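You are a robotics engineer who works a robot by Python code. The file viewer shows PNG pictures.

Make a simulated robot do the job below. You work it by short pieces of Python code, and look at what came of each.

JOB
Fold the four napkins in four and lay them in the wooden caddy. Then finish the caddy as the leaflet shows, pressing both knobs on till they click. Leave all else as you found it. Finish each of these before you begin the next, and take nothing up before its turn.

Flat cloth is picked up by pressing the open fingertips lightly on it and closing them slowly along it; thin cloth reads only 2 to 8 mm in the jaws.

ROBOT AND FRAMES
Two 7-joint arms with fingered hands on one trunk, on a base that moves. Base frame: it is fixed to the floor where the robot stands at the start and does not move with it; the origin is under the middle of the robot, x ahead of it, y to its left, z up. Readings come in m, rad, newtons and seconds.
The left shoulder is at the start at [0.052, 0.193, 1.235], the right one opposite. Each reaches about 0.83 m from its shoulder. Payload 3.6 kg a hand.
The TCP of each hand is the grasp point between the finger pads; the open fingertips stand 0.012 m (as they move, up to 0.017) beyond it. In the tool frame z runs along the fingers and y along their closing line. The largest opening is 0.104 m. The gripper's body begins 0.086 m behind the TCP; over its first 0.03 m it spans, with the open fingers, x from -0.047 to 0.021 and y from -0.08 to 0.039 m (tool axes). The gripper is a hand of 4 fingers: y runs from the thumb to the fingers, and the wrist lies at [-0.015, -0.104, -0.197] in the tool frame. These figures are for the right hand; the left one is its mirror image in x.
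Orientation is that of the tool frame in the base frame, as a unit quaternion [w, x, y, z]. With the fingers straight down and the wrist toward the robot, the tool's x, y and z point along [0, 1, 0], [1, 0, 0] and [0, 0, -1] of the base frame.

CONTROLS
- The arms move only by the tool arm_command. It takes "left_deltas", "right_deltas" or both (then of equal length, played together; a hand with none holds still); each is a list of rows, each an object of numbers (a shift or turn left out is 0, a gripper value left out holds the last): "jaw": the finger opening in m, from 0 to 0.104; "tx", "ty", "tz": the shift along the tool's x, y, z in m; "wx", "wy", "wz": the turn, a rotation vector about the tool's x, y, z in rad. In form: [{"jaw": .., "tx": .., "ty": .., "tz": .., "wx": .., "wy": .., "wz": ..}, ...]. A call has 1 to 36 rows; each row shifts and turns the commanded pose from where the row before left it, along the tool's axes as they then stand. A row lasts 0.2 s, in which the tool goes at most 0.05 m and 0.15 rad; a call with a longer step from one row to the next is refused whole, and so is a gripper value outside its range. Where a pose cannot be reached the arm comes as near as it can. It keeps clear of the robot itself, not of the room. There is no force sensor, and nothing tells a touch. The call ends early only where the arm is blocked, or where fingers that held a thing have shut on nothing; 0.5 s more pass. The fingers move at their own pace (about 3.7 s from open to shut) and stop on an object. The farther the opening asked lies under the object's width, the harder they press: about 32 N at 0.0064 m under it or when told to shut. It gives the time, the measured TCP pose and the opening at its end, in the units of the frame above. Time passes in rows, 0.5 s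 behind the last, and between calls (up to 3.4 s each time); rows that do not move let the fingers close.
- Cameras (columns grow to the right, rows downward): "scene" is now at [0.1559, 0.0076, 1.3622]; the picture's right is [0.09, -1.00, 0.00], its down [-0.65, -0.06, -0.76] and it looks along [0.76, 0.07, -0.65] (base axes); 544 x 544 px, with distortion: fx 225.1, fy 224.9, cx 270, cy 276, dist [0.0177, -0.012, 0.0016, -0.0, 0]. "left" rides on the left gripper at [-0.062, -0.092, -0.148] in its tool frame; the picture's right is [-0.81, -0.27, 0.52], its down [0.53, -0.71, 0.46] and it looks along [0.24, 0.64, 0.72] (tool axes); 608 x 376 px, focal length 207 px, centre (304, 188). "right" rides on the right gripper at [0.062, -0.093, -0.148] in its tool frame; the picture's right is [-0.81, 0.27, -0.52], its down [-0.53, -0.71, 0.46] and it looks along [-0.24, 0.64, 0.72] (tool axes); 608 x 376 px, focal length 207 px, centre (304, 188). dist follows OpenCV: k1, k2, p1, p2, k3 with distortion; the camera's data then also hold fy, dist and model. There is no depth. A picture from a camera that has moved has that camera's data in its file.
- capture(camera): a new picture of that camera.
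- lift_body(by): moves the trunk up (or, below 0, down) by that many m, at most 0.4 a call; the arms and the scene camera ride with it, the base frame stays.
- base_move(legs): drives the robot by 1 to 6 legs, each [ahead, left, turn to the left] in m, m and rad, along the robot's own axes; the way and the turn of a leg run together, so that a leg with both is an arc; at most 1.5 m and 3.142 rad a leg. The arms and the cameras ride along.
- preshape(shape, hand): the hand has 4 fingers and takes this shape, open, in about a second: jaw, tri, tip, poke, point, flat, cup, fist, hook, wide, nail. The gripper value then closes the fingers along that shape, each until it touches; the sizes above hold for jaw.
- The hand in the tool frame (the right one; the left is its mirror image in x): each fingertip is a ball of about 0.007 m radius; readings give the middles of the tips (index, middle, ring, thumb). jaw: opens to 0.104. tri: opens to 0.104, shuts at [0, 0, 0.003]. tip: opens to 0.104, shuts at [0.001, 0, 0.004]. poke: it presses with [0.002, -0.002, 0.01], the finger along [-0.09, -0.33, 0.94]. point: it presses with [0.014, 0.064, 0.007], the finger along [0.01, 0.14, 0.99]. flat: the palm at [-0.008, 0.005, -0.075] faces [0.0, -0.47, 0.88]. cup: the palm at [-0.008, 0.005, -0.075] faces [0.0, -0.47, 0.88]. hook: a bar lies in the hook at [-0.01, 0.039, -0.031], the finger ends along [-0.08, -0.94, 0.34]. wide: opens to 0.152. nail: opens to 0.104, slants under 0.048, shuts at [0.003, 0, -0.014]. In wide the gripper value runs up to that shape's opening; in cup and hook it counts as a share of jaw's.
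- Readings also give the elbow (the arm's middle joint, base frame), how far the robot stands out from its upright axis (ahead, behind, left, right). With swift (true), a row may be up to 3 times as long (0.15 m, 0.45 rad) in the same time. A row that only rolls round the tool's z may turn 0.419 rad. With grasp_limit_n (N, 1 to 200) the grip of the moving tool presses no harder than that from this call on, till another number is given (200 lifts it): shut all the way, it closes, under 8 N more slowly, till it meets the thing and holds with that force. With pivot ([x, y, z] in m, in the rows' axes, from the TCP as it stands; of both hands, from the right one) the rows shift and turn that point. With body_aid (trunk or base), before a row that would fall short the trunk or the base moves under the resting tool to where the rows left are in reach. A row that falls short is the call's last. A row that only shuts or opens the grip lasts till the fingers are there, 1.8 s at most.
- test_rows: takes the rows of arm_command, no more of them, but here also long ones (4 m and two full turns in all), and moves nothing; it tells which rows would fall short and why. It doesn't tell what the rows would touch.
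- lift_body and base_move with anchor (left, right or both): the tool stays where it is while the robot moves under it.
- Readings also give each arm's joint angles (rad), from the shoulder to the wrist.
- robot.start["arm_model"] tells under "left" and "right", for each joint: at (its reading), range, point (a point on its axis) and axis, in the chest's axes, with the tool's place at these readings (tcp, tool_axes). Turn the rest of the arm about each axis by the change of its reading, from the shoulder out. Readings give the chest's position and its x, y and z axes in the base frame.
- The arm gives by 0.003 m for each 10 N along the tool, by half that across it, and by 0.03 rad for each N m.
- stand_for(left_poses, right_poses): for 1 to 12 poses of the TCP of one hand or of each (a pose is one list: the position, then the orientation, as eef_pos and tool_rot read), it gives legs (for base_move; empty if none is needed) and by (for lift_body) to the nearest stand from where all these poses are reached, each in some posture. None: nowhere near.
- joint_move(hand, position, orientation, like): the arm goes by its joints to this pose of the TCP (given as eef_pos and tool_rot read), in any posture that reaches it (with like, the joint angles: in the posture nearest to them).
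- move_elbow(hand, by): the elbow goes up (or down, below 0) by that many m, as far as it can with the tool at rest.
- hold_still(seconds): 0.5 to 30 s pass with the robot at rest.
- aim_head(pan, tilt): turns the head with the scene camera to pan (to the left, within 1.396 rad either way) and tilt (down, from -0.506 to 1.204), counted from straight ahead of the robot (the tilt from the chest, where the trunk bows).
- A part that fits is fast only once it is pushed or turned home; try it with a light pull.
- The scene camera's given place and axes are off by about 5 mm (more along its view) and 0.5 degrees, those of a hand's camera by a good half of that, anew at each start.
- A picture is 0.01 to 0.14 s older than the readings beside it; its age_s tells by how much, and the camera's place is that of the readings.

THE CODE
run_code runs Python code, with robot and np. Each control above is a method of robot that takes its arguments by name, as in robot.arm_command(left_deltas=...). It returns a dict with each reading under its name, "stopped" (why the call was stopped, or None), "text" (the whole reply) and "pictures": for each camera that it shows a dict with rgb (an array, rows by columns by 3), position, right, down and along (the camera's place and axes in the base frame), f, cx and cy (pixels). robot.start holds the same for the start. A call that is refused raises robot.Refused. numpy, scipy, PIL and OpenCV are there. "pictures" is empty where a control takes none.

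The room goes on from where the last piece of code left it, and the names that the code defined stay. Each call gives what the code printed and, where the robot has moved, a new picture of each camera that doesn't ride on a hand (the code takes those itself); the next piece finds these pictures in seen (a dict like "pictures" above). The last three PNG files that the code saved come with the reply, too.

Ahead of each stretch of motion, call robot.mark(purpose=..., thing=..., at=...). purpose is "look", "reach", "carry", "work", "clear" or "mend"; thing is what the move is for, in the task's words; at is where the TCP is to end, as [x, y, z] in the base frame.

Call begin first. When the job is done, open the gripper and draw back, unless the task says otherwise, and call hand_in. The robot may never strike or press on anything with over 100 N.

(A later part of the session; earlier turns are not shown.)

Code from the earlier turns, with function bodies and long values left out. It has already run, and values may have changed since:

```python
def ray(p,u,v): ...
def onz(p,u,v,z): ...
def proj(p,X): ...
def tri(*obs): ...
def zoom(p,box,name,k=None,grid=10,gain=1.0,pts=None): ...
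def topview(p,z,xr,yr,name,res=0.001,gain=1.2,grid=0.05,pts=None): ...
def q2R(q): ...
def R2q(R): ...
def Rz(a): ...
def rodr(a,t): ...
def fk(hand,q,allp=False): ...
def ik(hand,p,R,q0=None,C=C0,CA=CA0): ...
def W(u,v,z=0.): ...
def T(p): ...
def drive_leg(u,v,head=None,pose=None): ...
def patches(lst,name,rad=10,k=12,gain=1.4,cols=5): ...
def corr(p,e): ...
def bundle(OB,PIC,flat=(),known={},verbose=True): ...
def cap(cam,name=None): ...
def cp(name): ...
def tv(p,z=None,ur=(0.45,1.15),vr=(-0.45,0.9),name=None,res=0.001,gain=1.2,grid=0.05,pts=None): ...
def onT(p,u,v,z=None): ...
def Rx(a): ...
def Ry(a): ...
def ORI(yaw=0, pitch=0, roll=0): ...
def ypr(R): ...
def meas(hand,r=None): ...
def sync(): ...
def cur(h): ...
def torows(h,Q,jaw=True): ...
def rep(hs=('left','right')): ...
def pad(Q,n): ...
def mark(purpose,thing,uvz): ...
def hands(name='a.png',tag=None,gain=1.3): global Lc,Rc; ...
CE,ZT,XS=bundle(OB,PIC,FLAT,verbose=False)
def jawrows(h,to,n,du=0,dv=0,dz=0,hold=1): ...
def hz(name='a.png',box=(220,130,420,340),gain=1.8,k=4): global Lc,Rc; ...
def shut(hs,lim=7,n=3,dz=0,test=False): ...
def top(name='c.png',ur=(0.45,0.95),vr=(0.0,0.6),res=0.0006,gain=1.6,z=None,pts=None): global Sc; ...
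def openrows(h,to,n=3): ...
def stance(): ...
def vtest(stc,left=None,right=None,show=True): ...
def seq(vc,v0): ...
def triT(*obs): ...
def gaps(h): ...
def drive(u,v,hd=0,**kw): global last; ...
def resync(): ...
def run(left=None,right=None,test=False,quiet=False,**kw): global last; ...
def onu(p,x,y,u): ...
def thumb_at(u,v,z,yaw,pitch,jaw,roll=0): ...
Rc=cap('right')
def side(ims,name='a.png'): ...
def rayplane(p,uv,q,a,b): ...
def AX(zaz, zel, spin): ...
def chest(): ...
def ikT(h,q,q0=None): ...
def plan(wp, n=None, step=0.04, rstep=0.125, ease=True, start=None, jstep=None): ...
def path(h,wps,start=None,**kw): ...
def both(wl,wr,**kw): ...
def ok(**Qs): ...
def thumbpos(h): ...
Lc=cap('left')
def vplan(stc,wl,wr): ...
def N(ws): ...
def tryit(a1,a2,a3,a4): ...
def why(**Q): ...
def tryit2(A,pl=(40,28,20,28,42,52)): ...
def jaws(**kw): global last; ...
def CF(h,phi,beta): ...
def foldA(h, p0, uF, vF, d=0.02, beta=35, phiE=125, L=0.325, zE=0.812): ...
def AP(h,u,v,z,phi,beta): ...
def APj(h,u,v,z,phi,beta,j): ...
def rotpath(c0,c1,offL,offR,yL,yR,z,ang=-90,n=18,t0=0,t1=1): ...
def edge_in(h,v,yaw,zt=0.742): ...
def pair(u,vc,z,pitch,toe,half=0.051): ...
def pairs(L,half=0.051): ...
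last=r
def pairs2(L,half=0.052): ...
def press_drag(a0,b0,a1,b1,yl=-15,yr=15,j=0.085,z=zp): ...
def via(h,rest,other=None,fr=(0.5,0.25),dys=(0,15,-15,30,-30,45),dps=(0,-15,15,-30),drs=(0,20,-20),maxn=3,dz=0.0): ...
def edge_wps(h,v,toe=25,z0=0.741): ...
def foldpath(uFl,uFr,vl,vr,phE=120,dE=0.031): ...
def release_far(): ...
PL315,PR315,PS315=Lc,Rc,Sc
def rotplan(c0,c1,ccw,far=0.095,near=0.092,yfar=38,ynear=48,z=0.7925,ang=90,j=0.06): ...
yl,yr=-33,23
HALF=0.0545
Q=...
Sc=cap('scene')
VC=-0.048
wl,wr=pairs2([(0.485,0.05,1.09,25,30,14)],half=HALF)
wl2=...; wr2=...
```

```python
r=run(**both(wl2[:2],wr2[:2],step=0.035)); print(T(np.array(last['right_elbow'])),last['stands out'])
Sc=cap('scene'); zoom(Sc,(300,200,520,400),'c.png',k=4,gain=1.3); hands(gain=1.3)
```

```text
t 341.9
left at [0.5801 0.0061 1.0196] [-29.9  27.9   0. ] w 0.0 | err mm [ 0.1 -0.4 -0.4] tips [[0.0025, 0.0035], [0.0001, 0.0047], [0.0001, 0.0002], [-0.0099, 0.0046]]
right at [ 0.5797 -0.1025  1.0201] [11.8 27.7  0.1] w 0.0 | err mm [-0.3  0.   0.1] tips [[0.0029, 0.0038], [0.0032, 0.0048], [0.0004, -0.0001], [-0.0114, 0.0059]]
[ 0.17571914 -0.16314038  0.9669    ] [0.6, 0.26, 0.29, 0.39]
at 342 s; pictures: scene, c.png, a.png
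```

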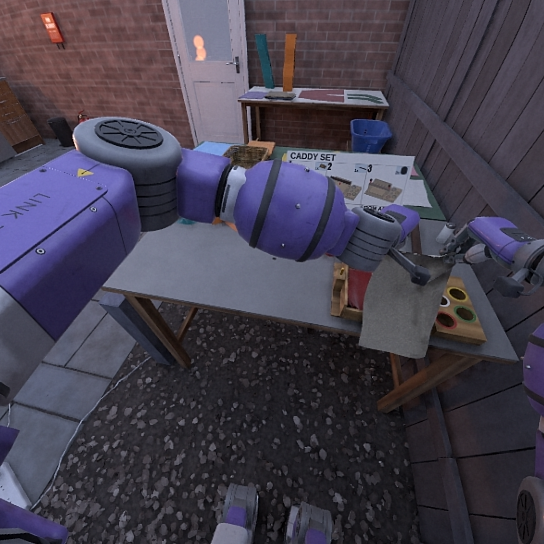

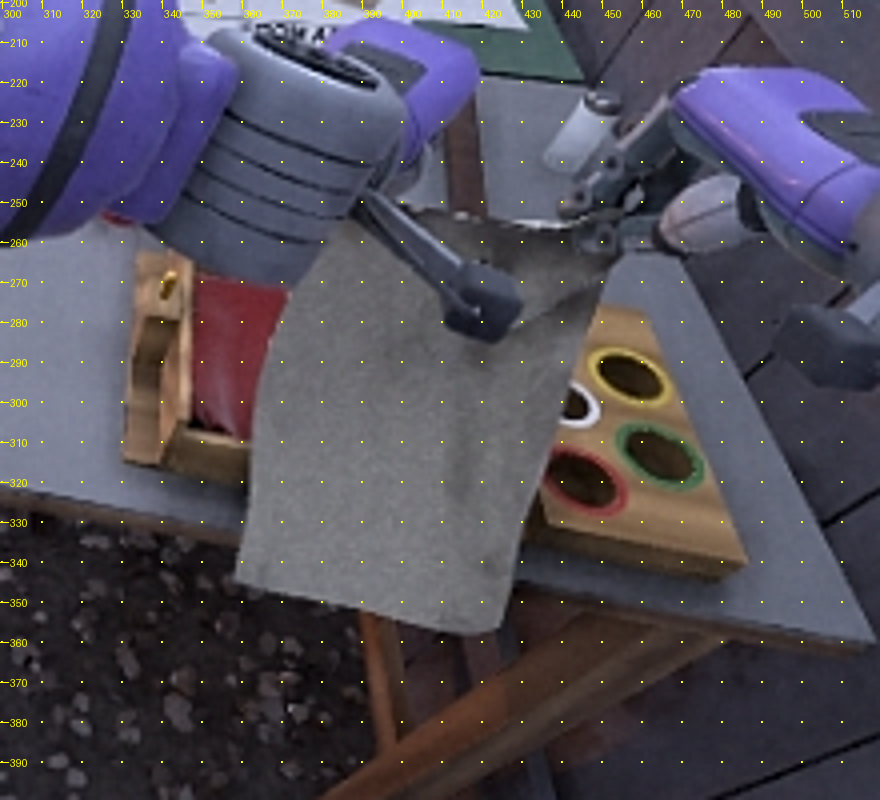

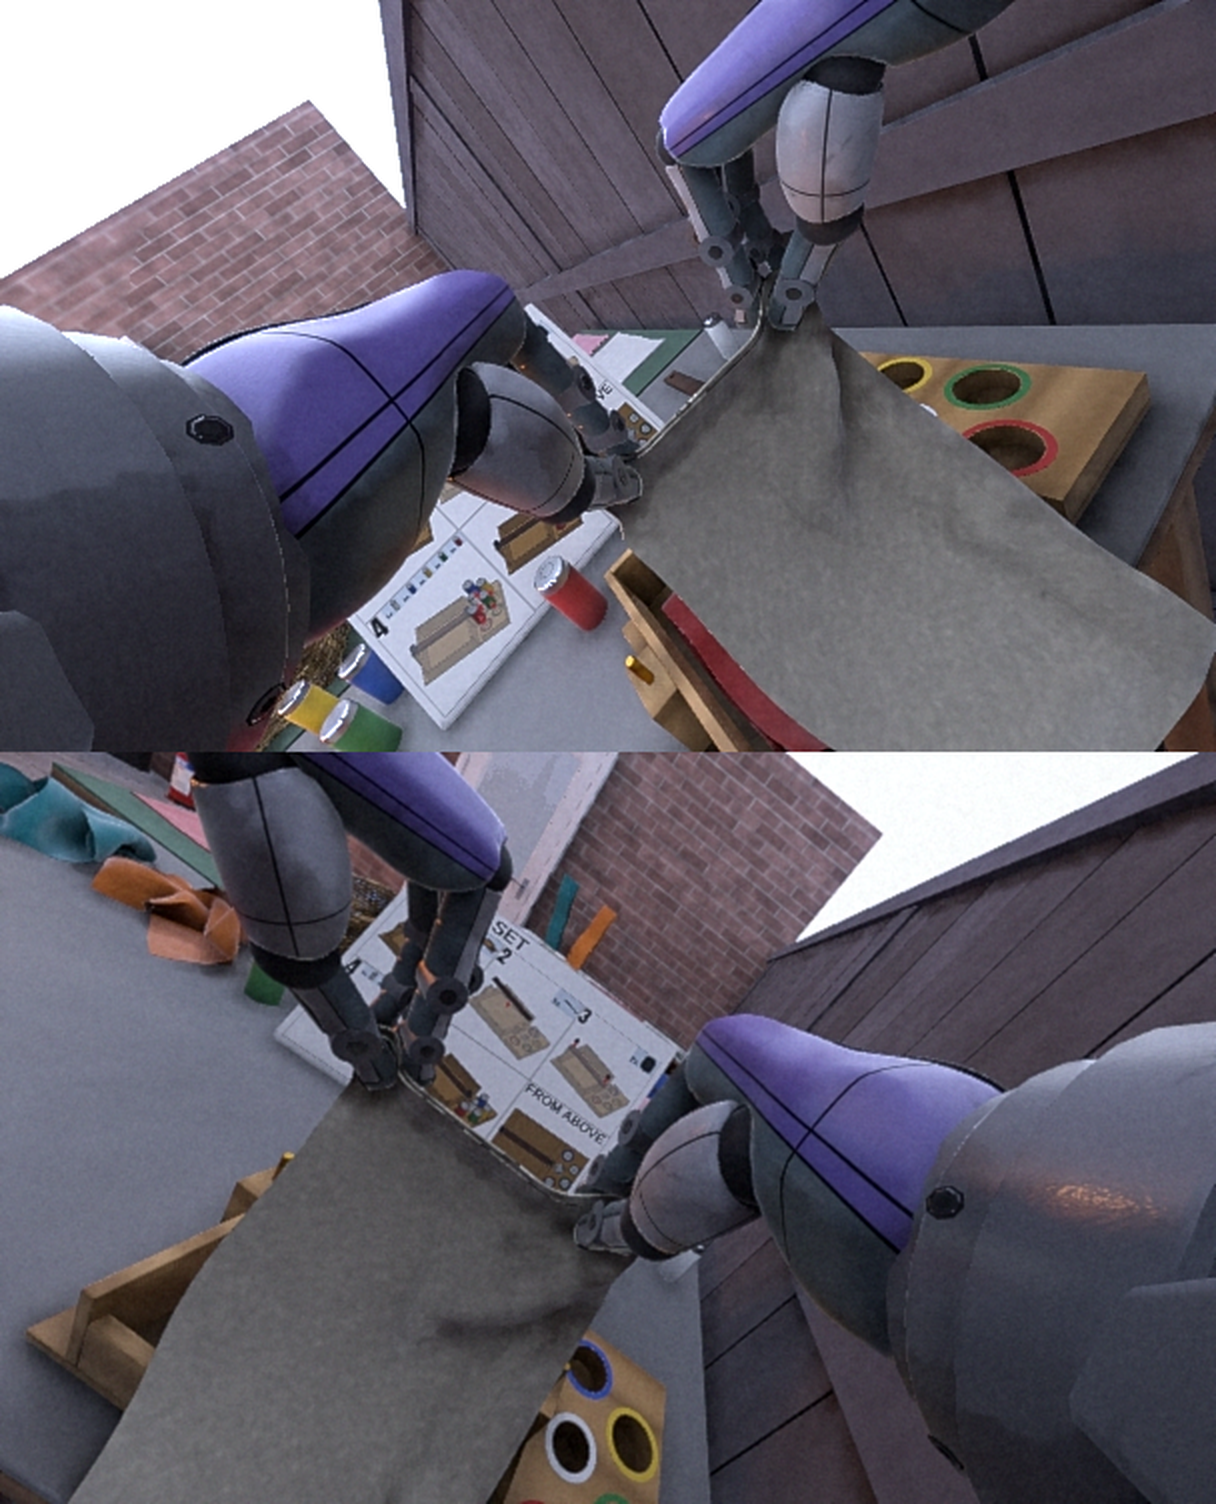

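```python
for x,y in [(362,312),(358.5,344),(366,285)]: print('L',onu(Sc,x,y,0.535),onT(Sc,x,y,0.825))
for x,y in [(434,320),(430,335),(424,356)]: print('R',onu(Sc,x,y,0.535),onT(Sc,x,y,0.825),onT(Sc,x,y,0.80))
print('tailR',triT((Sc,424,356.5),(Lc,607,315)))
print('wall L',onT(Sc,345,306,0.823))
```

```text
L [0.535  0.0146 0.8258] [0.5356 0.0144 0.825 ]
L [ 0.535  -0.0261  0.6476] [0.4405 0.0281 0.825 ]
L [0.535  0.0374 0.9348] [ 0.6345 -0.0027  0.825 ]
R [ 0.535  -0.1538  0.844 ] [ 0.5491 -0.1667  0.825 ] [ 0.5677 -0.1837  0.8   ]
R [ 0.535  -0.1788  0.7735] [ 0.5015 -0.1458  0.825 ] [ 0.5178 -0.1619  0.8   ]
R [ 0.535  -0.2213  0.651 ] [ 0.4418 -0.1188  0.825 ] [ 0.4552 -0.1336  0.8   ]
tailR (array([ 0.4731, -0.1532,  0.7638]), [0.0012, 0.0012])
wall L [0.5474 0.0581 0.823 ]
at 342 s; pictures: none, as the robot has not moved
```

```python
wl,wr=pairs2([(0.60,VC+0.035,1.03,28,30,12),(0.66,VC+0.025,0.995,30,30,12)],half=HALF)
r=run(**both(wl,wr,step=0.025))
Sc=cap('scene'); zoom(Sc,(320,220,480,360),'c.png',k=6,gain=1.3); hands(gain=1.3)
```

```text
t 344.1
left at [0.6598 0.0318 0.9947] [-29.8  29.9  -0.2] w 0.0 | err mm [-0.2  0.3 -0.3] tips [[0.0025, 0.0035], [0.0001, 0.0047], [0.0001, 0.0002], [-0.0099, 0.0046]]
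right at [ 0.66   -0.077   0.9948] [11.8 29.9  0.2] w 0.0 | err mm [-0.   0.5 -0.2] tips [[0.0029, 0.0038], [0.0032, 0.0048], [0.0004, -0.0001], [-0.0114, 0.0059]]
at 344 s; pictures: scene, c.png, a.png
```

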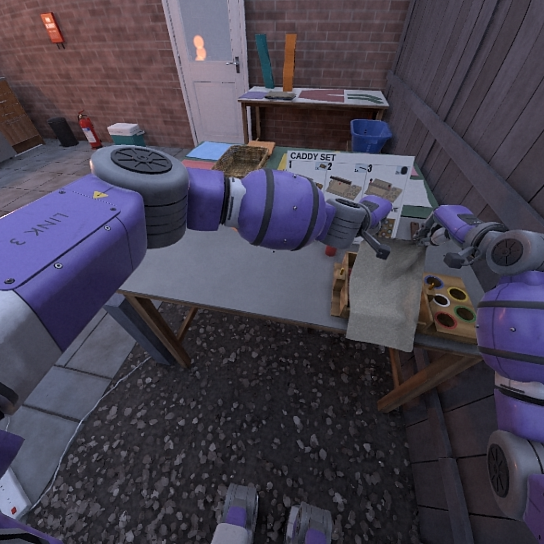

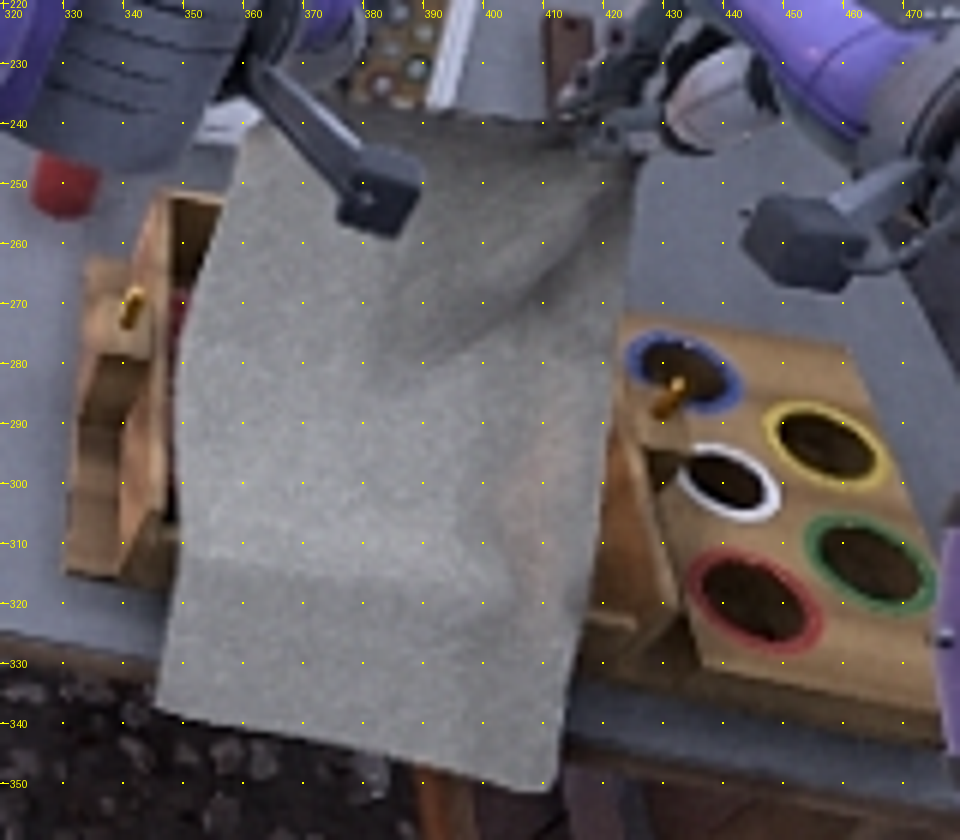

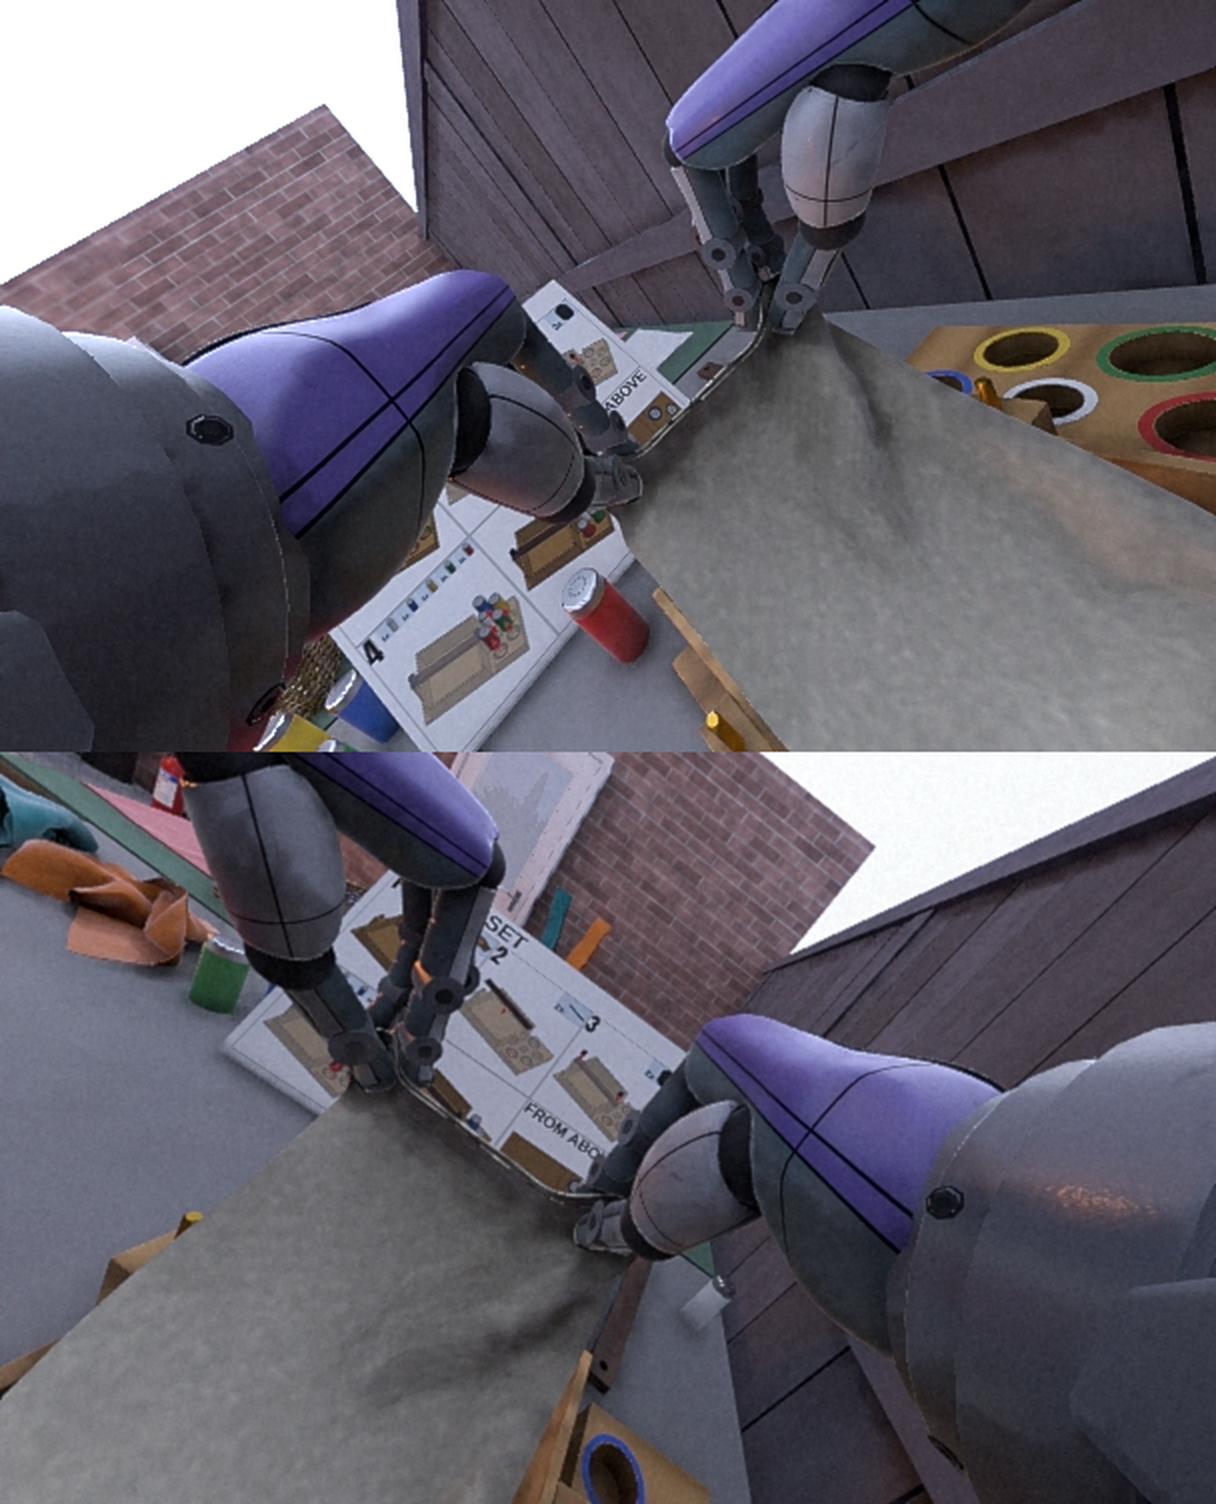

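```python
wl,wr=pairs2([(0.70,VC+0.008,0.975,32,30,13),(0.738,VC+0.004,0.965,34,30,14)],half=HALF)
r=run(**both(wl,wr,step=0.02))
Sc=cap('scene'); zoom(Sc,(320,220,480,360),'c.png',k=6,gain=1.3); hands(gain=1.3)
```

```text
t 346.0
left at [0.7381 0.0107 0.9648] [-30.2  33.9   0. ] w 0.0 | err mm [ 0.1  0.2 -0.2] tips [[0.0025, 0.0035], [0.0005, 0.004], [0.0001, 0.0002], [-0.0099, 0.0046]]
right at [ 0.7379 -0.0991  0.9652] [13.4 34.   0.3] w 0.0 | err mm [-0.1 -0.6  0.2] tips [[0.0029, 0.0038], [0.0032, 0.0048], [0.0004, -0.0001], [-0.0114, 0.0059]]
at 346 s; pictures: scene, c.png, a.png
```

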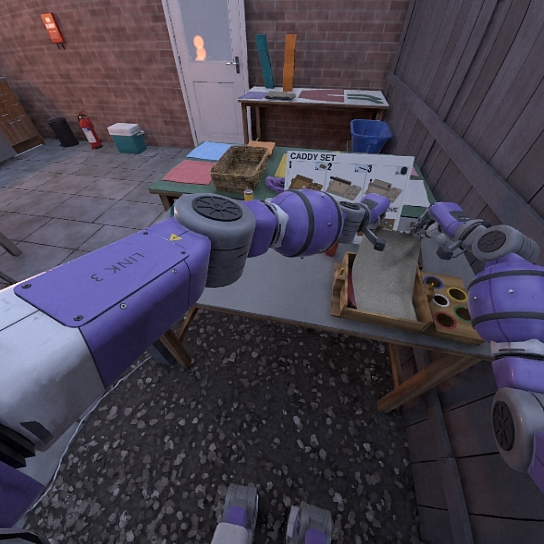

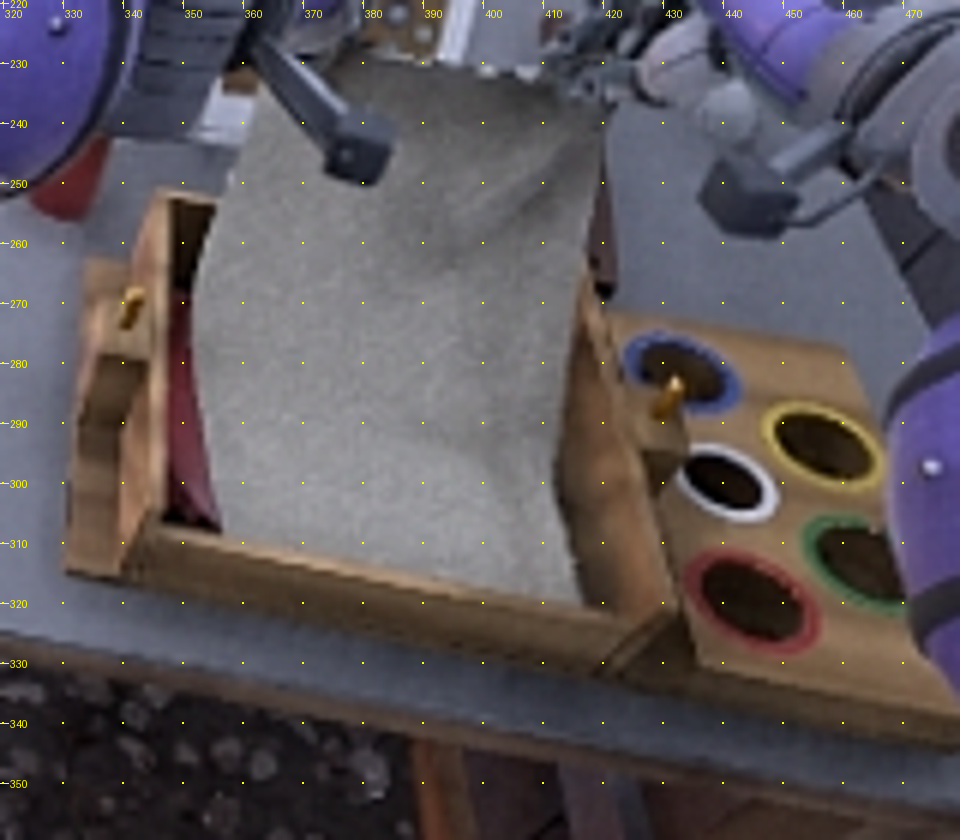

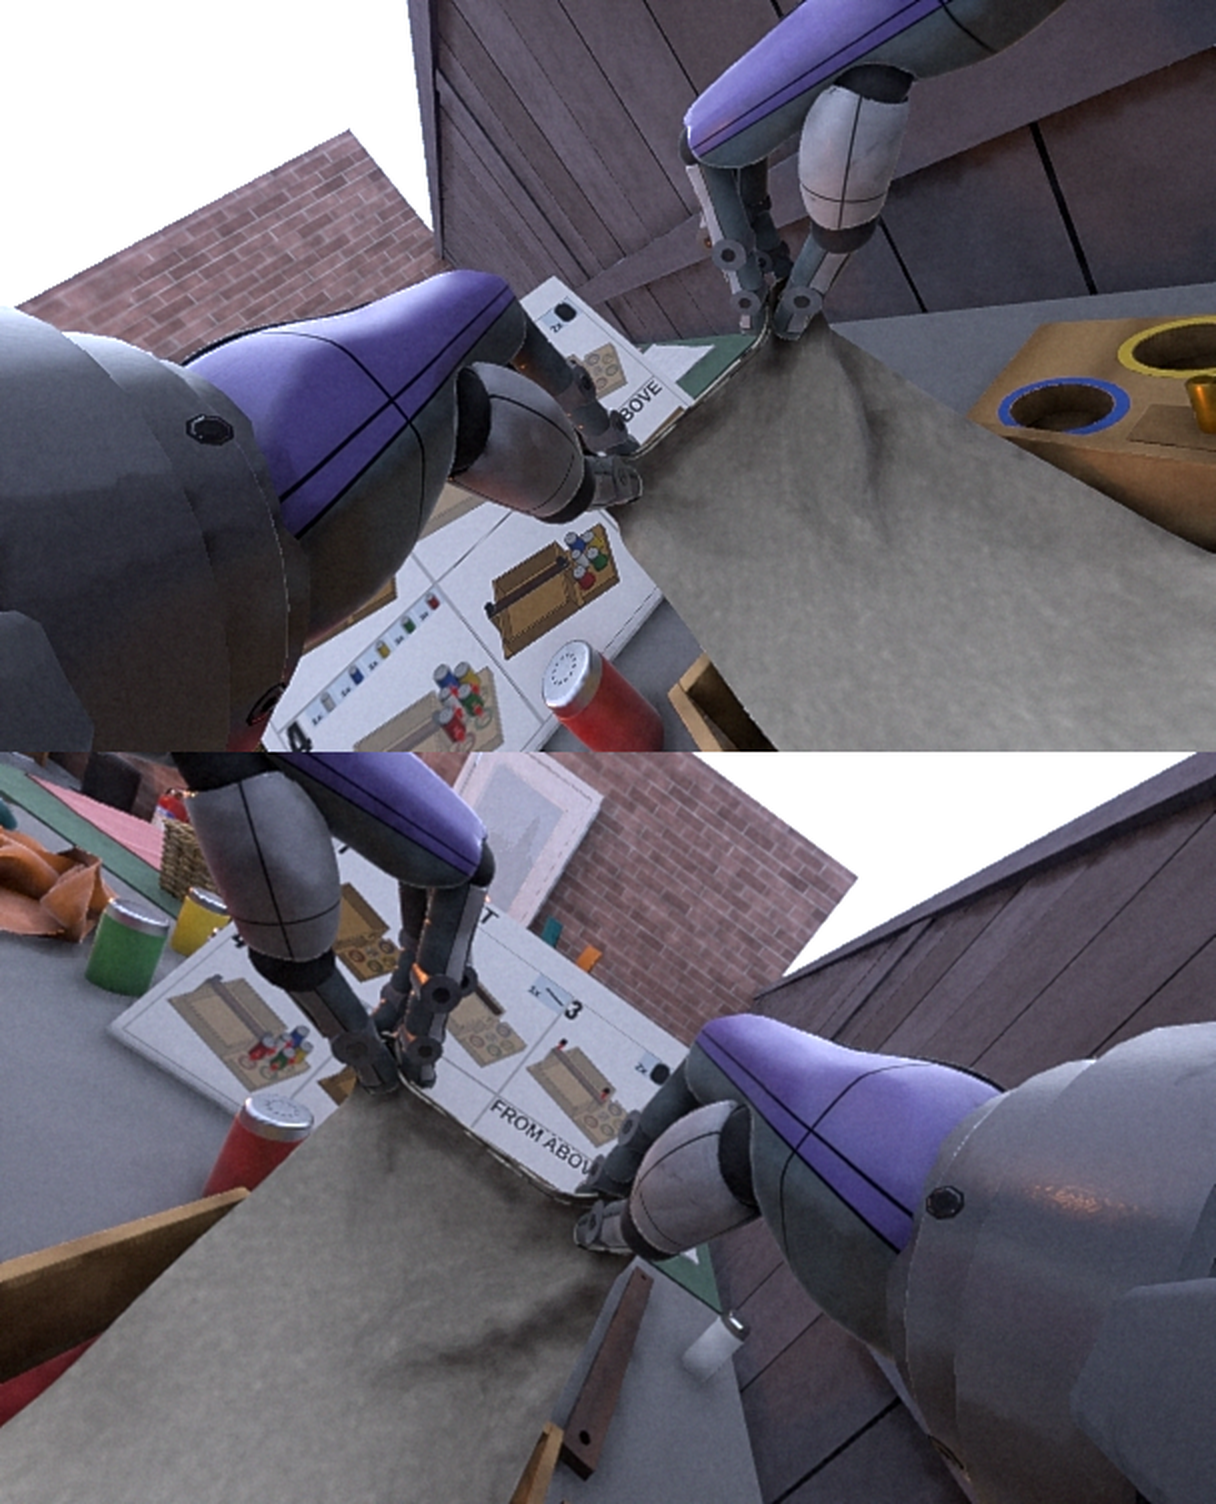

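```python
wl,wr=pairs2([(0.742,VC+0.004,0.982,34,30,14)],half=HALF)
r=run(**both(wl,wr,step=0.01))
Sc=cap('scene'); zoom(Sc,(335,260,440,335),'c.png',k=11,gain=1.4); tv(Sc,0.812,(0.50,0.78),(-0.2,0.1),'b.png',0.0003,1.4)
```

```text
t 347.5
left at [0.7418 0.0102 0.9817] [-30.2  33.9  -0.1] w 0.0 | err mm [-0.2 -0.3 -0.3] tips [[0.0025, 0.0035], [0.0005, 0.004], [0.0001, 0.0002], [-0.0099, 0.0046]]
right at [ 0.7415 -0.0989  0.9815] [13.4 34.   0.3] w 0.0 | err mm [-0.5 -0.4 -0.5] tips [[0.0029, 0.0038], [0.0032, 0.0048], [0.0004, -0.0001], [-0.0114, 0.0059]]
at 348 s; pictures: scene, c.png, b.png
```

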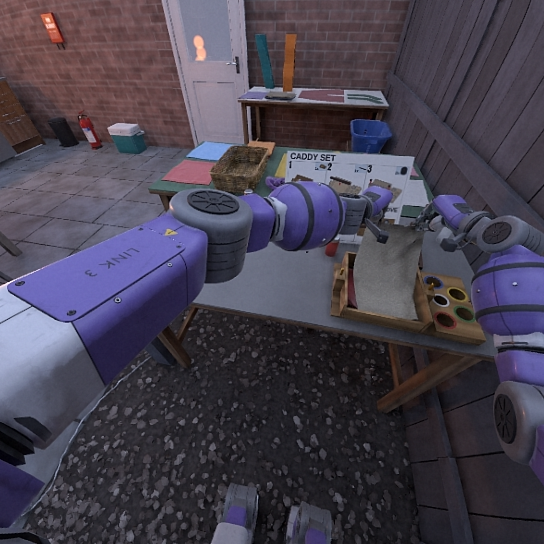

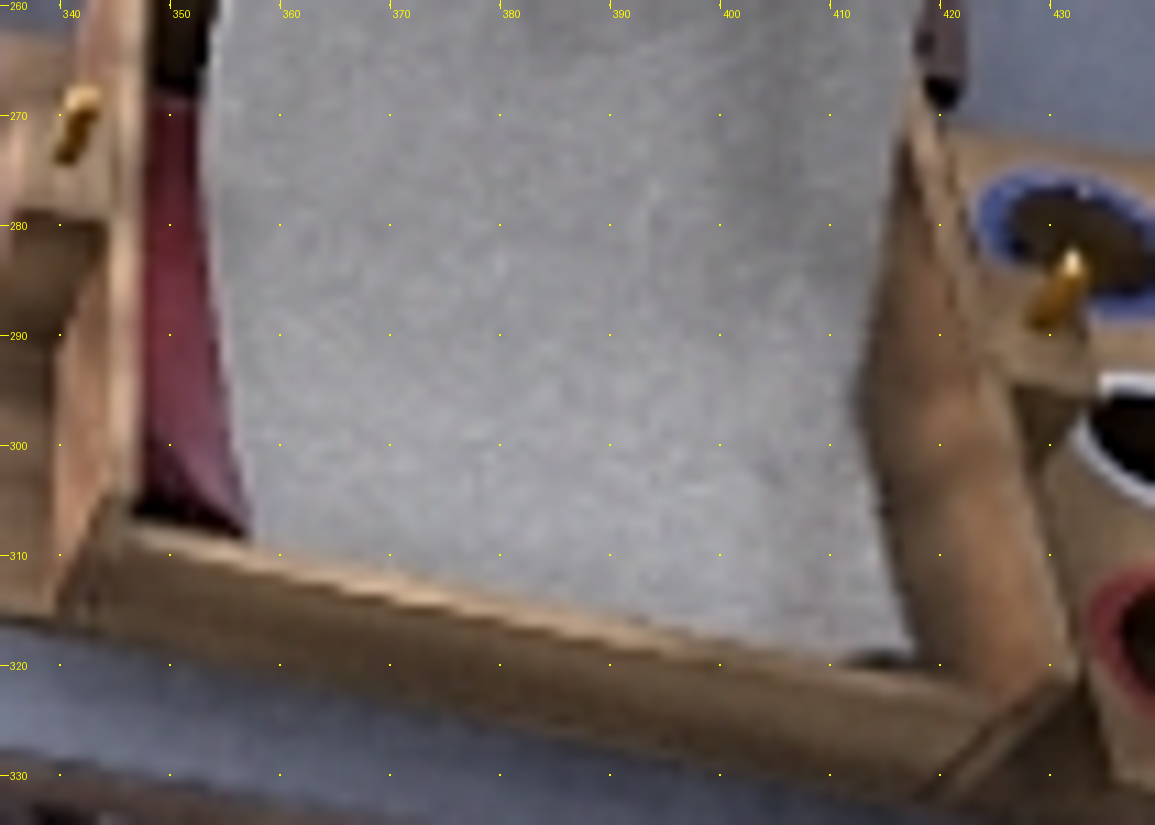

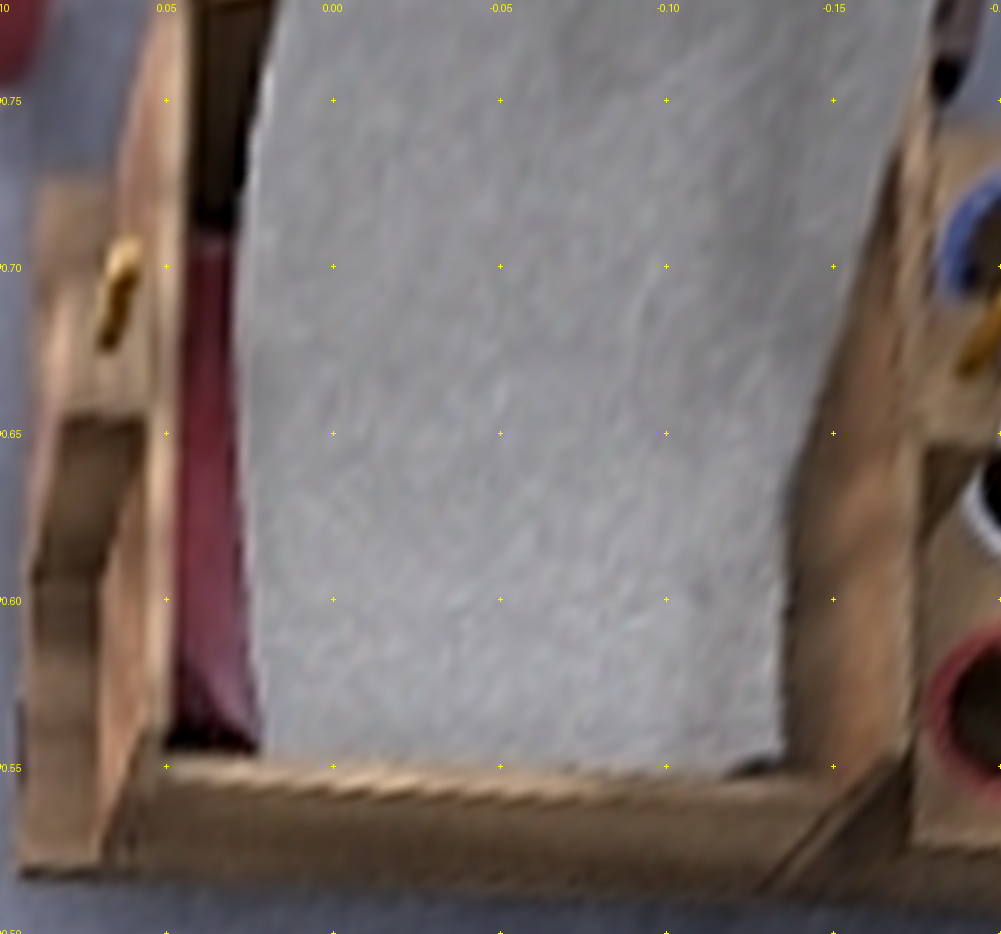

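```python
mark('work','white napkin',(0.58,0.003,0.853))
vc=-0.051
wl,wr=pairs2([(0.70,vc,0.955,28,28,14),(0.644,vc,0.906,32,27,15),(0.592,vc,0.856,44,26,16),(0.58,vc,0.852,47,26,16)],half=HALF)
Q=both(wl,wr,step=0.02); why(**Q)
r=run(**Q); print(T(np.array(last['right_elbow'])),last['stands out'])
Sc=cap('scene'); zoom(Sc,(325,240,455,350),'c.png',k=8,gain=1.3); hands(gain=1.4)
```

```text
every row is in reach
t 350.7
left at [0.5796 0.0041 0.8519] [-26.   46.9   0.2] w 0.0 | err mm [-0.4  0.6 -0.1] tips [[0.0014, 0.0038], [0.0001, 0.005], [0.0001, 0.0002], [-0.0099, 0.0046]]
right at [ 0.579  -0.1055  0.8518] [16.  47.2 -0.1] w 0.0 | err mm [-1.   0.  -0.2] tips [[0.0029, 0.0038], [0.0032, 0.0048], [0.0004, -0.0001], [-0.0114, 0.0059]]
[ 0.08902384 -0.15824903  0.946     ] [0.59, 0.26, 0.27, 0.41]
at 351 s; pictures: scene, c.png, a.png
```

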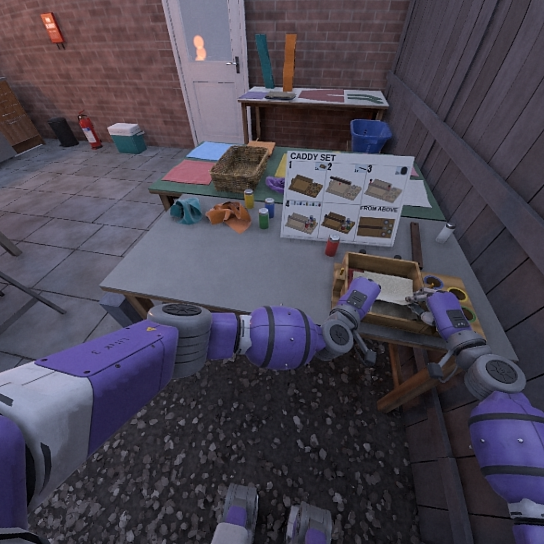

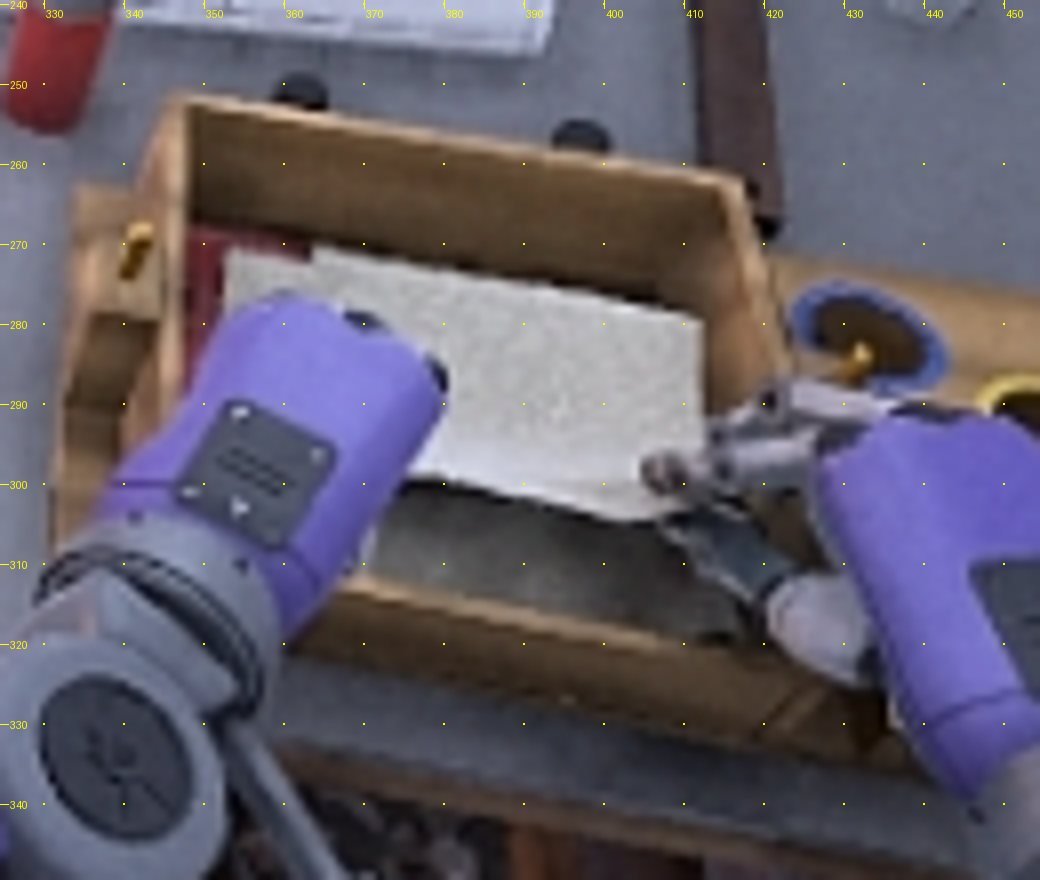

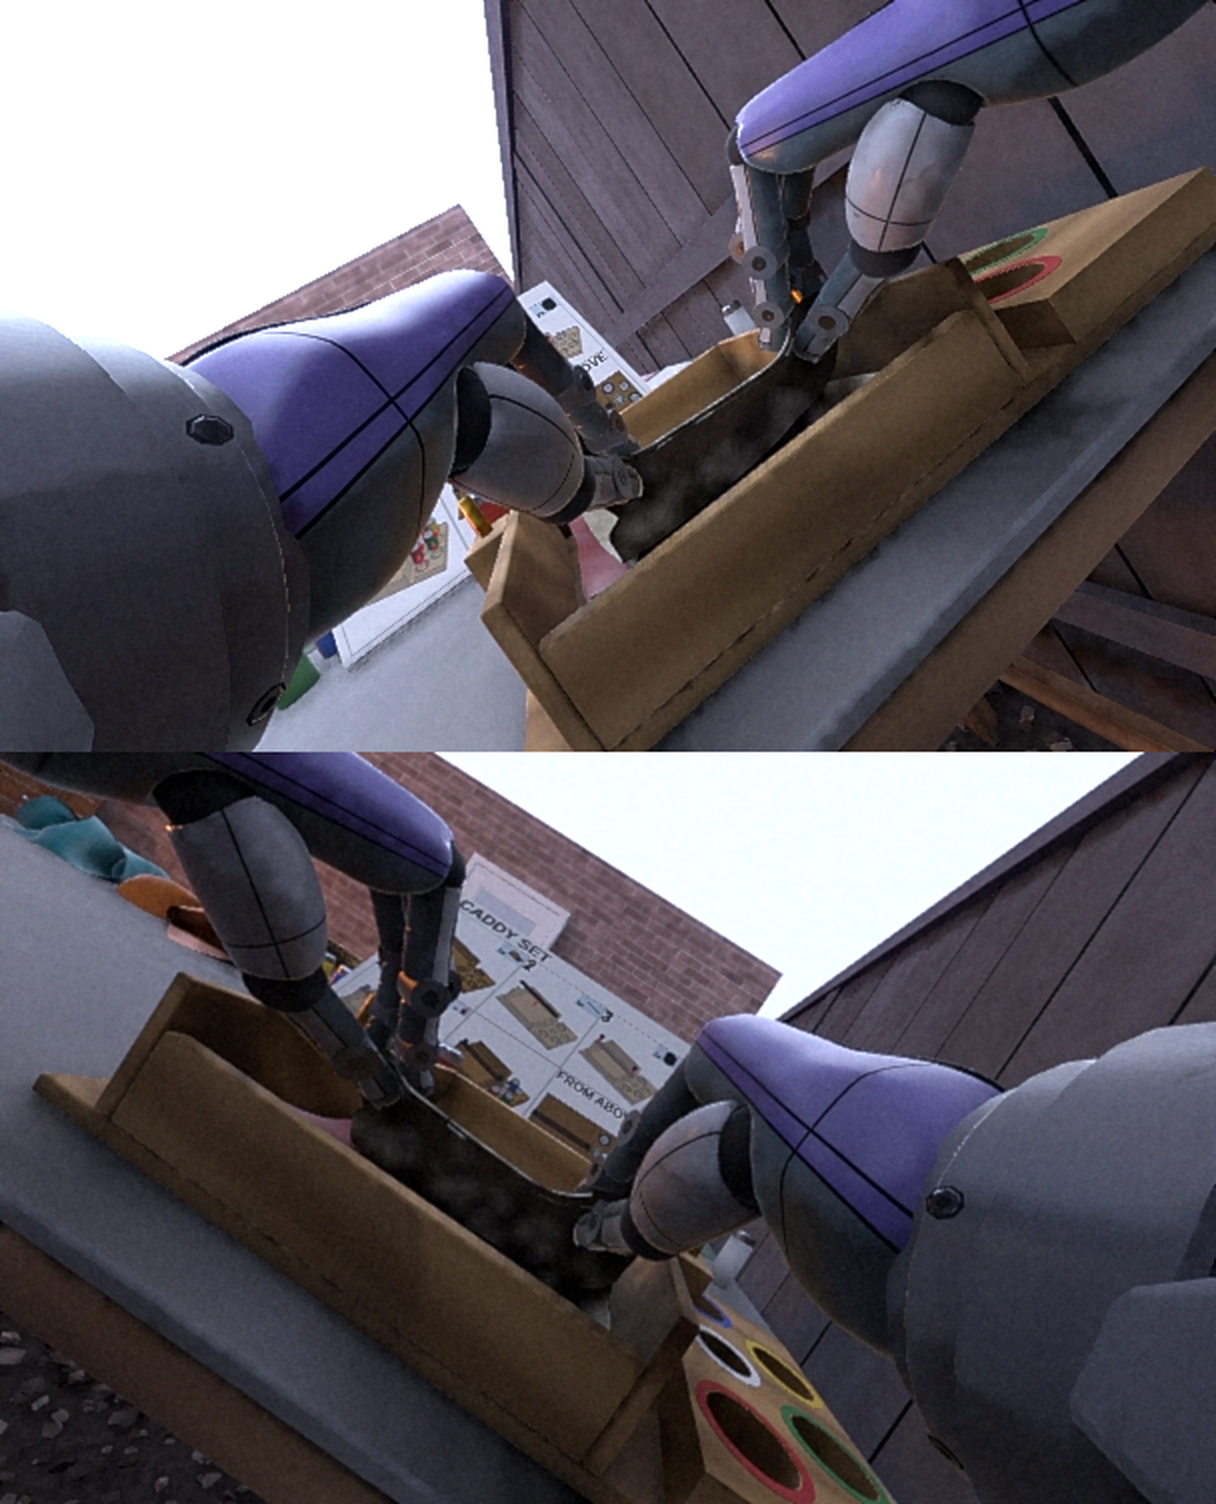

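```python
import inspect
cl,cr=cur('left'),cur('right');print(np.round(cl,3),np.round(cr,3))
seq=[(-0.017,0.005,0.012,0.026),(-0.042,0.015,0.032,0.032),(-0.07,0.03,0.06,0.04)]
wl=[[cl[0]+du,cl[1]+dv,cl[2]+dz,cl[3],cl[4],0,j] for du,dv,dz,j in seq]
wr=[[cr[0]+du,cr[1]-dv*0.3,cr[2]+dz,cr[3],cr[4],0,j] for du,dv,dz,j in seq]
Q=both(wl,wr)
for h in Q:
    for row in Q[h]: row[6]=max(row[6],0.024)
QL=np.vstack([openrows('left',0.02,1),Q['left']]);QR=np.vstack([openrows('right',0.02,1),Q['right']])
mark('clear','white napkin',wl[-1])
run(left=QL,right=QR)
print(T(last['right_elbow']), last['stands out'])
hands();top(ur=(0.45,0.85),vr=(-0.3,0.2),z=0.83)
```

```text
[ 5.80e-01  4.00e-03  8.52e-01 -2.60e+01  4.70e+01 -0.00e+00  0.00e+00] [ 0.58  -0.106  0.852 16.    47.     0.     0.   ]
t 352.6
left at [0.5098 0.0344 0.9111] [-26.   46.8   0.1] w 0.0403 | err mm [-0.2  0.9 -0.9] tips [[0.0268, 0.0034], [0.0267, 0.004], [0.0271, 0.0005], [-0.028, 0.0031]]
right at [ 0.5092 -0.1146  0.9116] [16.  47.  -0.1] w 0.0392 | err mm [-0.8 -0.1 -0.4] tips [[0.0276, 0.0045], [0.0267, 0.0042], [0.0271, -0.0004], [-0.0281, 0.0032]]
[ 0.01736018 -0.20627318  0.976     ] [0.54, 0.26, 0.32, 0.45]
at 353 s; pictures: scene, a.png, c.png
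```

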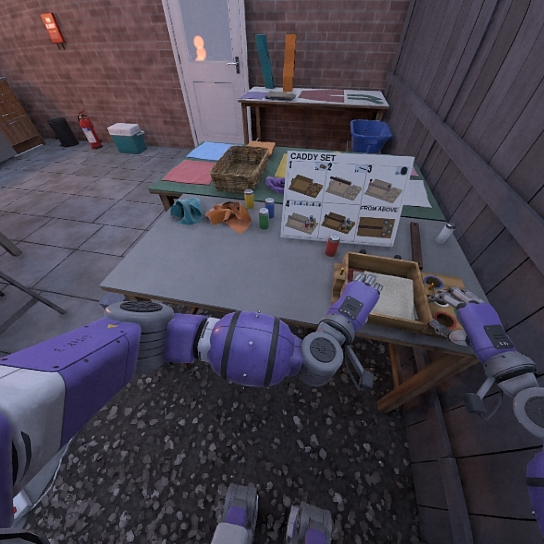

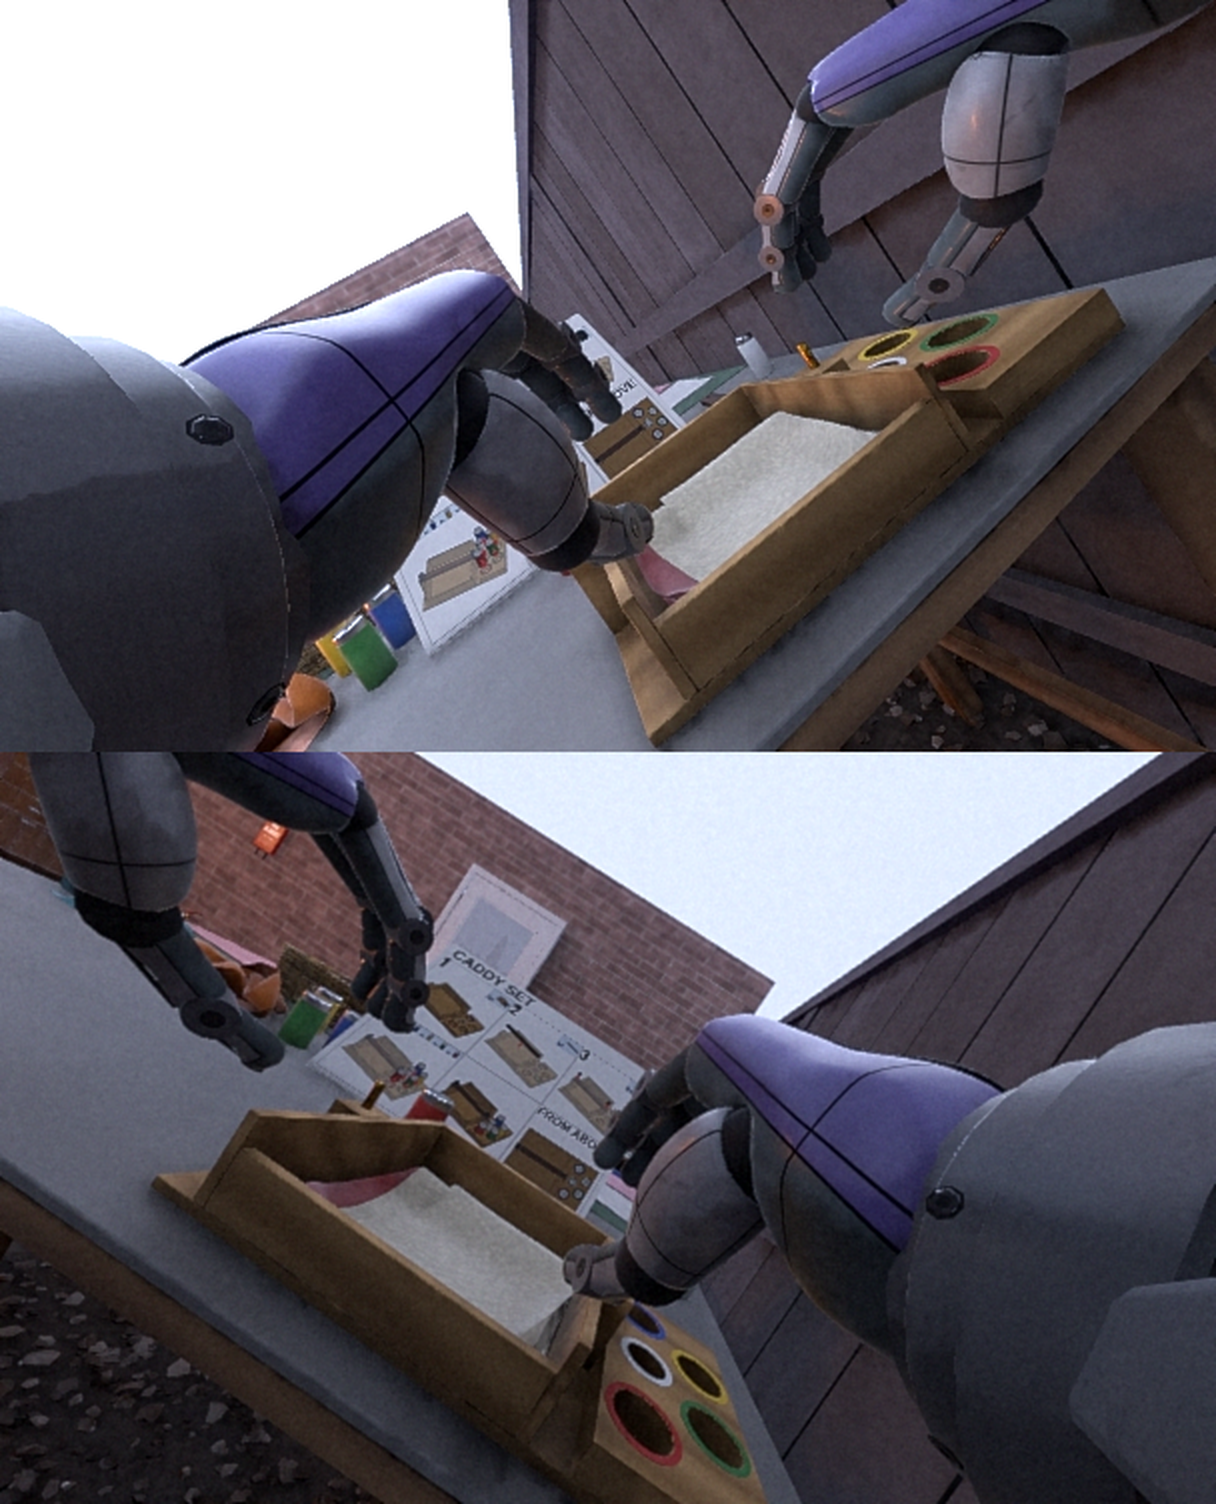

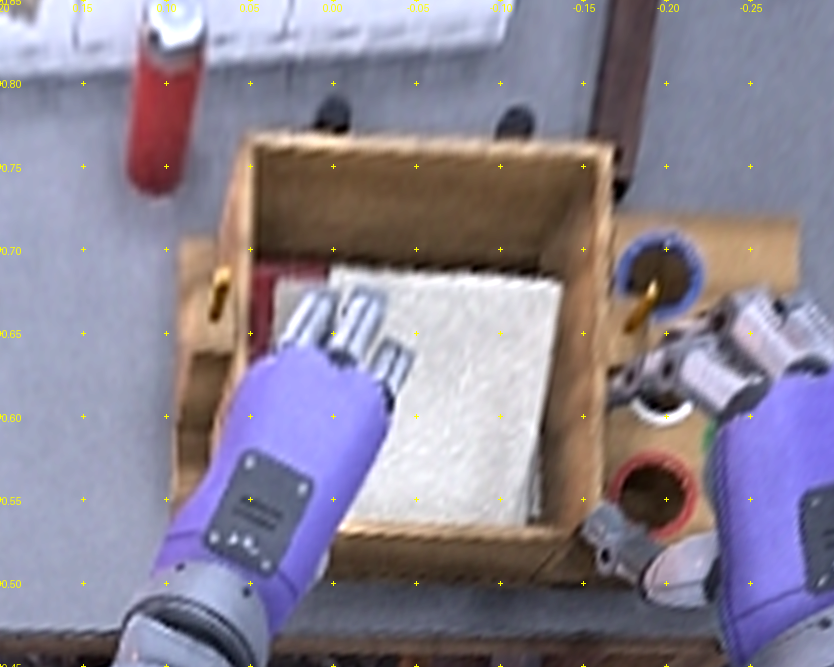

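```python
zoom(Sc,(160,175,290,245),'a.png',gain=1.3)
print(PL315['position'],T(PL315['position']),T(PR315['position']),T(PS315['position']))
for nm,p in(('L',PL315),('R',PR315),('S',PS315)):
    print(nm,proj(p,[W(0.85,0.43,ZT),W(1.06,0.43,ZT),W(1.06,0.83,ZT),W(0.85,0.83,ZT)]).round())
```

```text
[0.50409585 0.76206124 1.0387488 ] [0.64220402 0.64994149 1.0387488 ] [0.6412112  0.4044999  1.04134948] [0.22609235 0.56507196 1.34592298]
L [[429.  87.]
 [364.  25.]
 [185. 109.]
 [194. 193.]]
R [[295. 141.]
 [330.  68.]
 [143. -18.]
 [ 44.  32.]]
S [[343. 258.]
 [343. 224.]
 [250. 213.]
 [236. 243.]]
at 353 s; pictures: a.png
```

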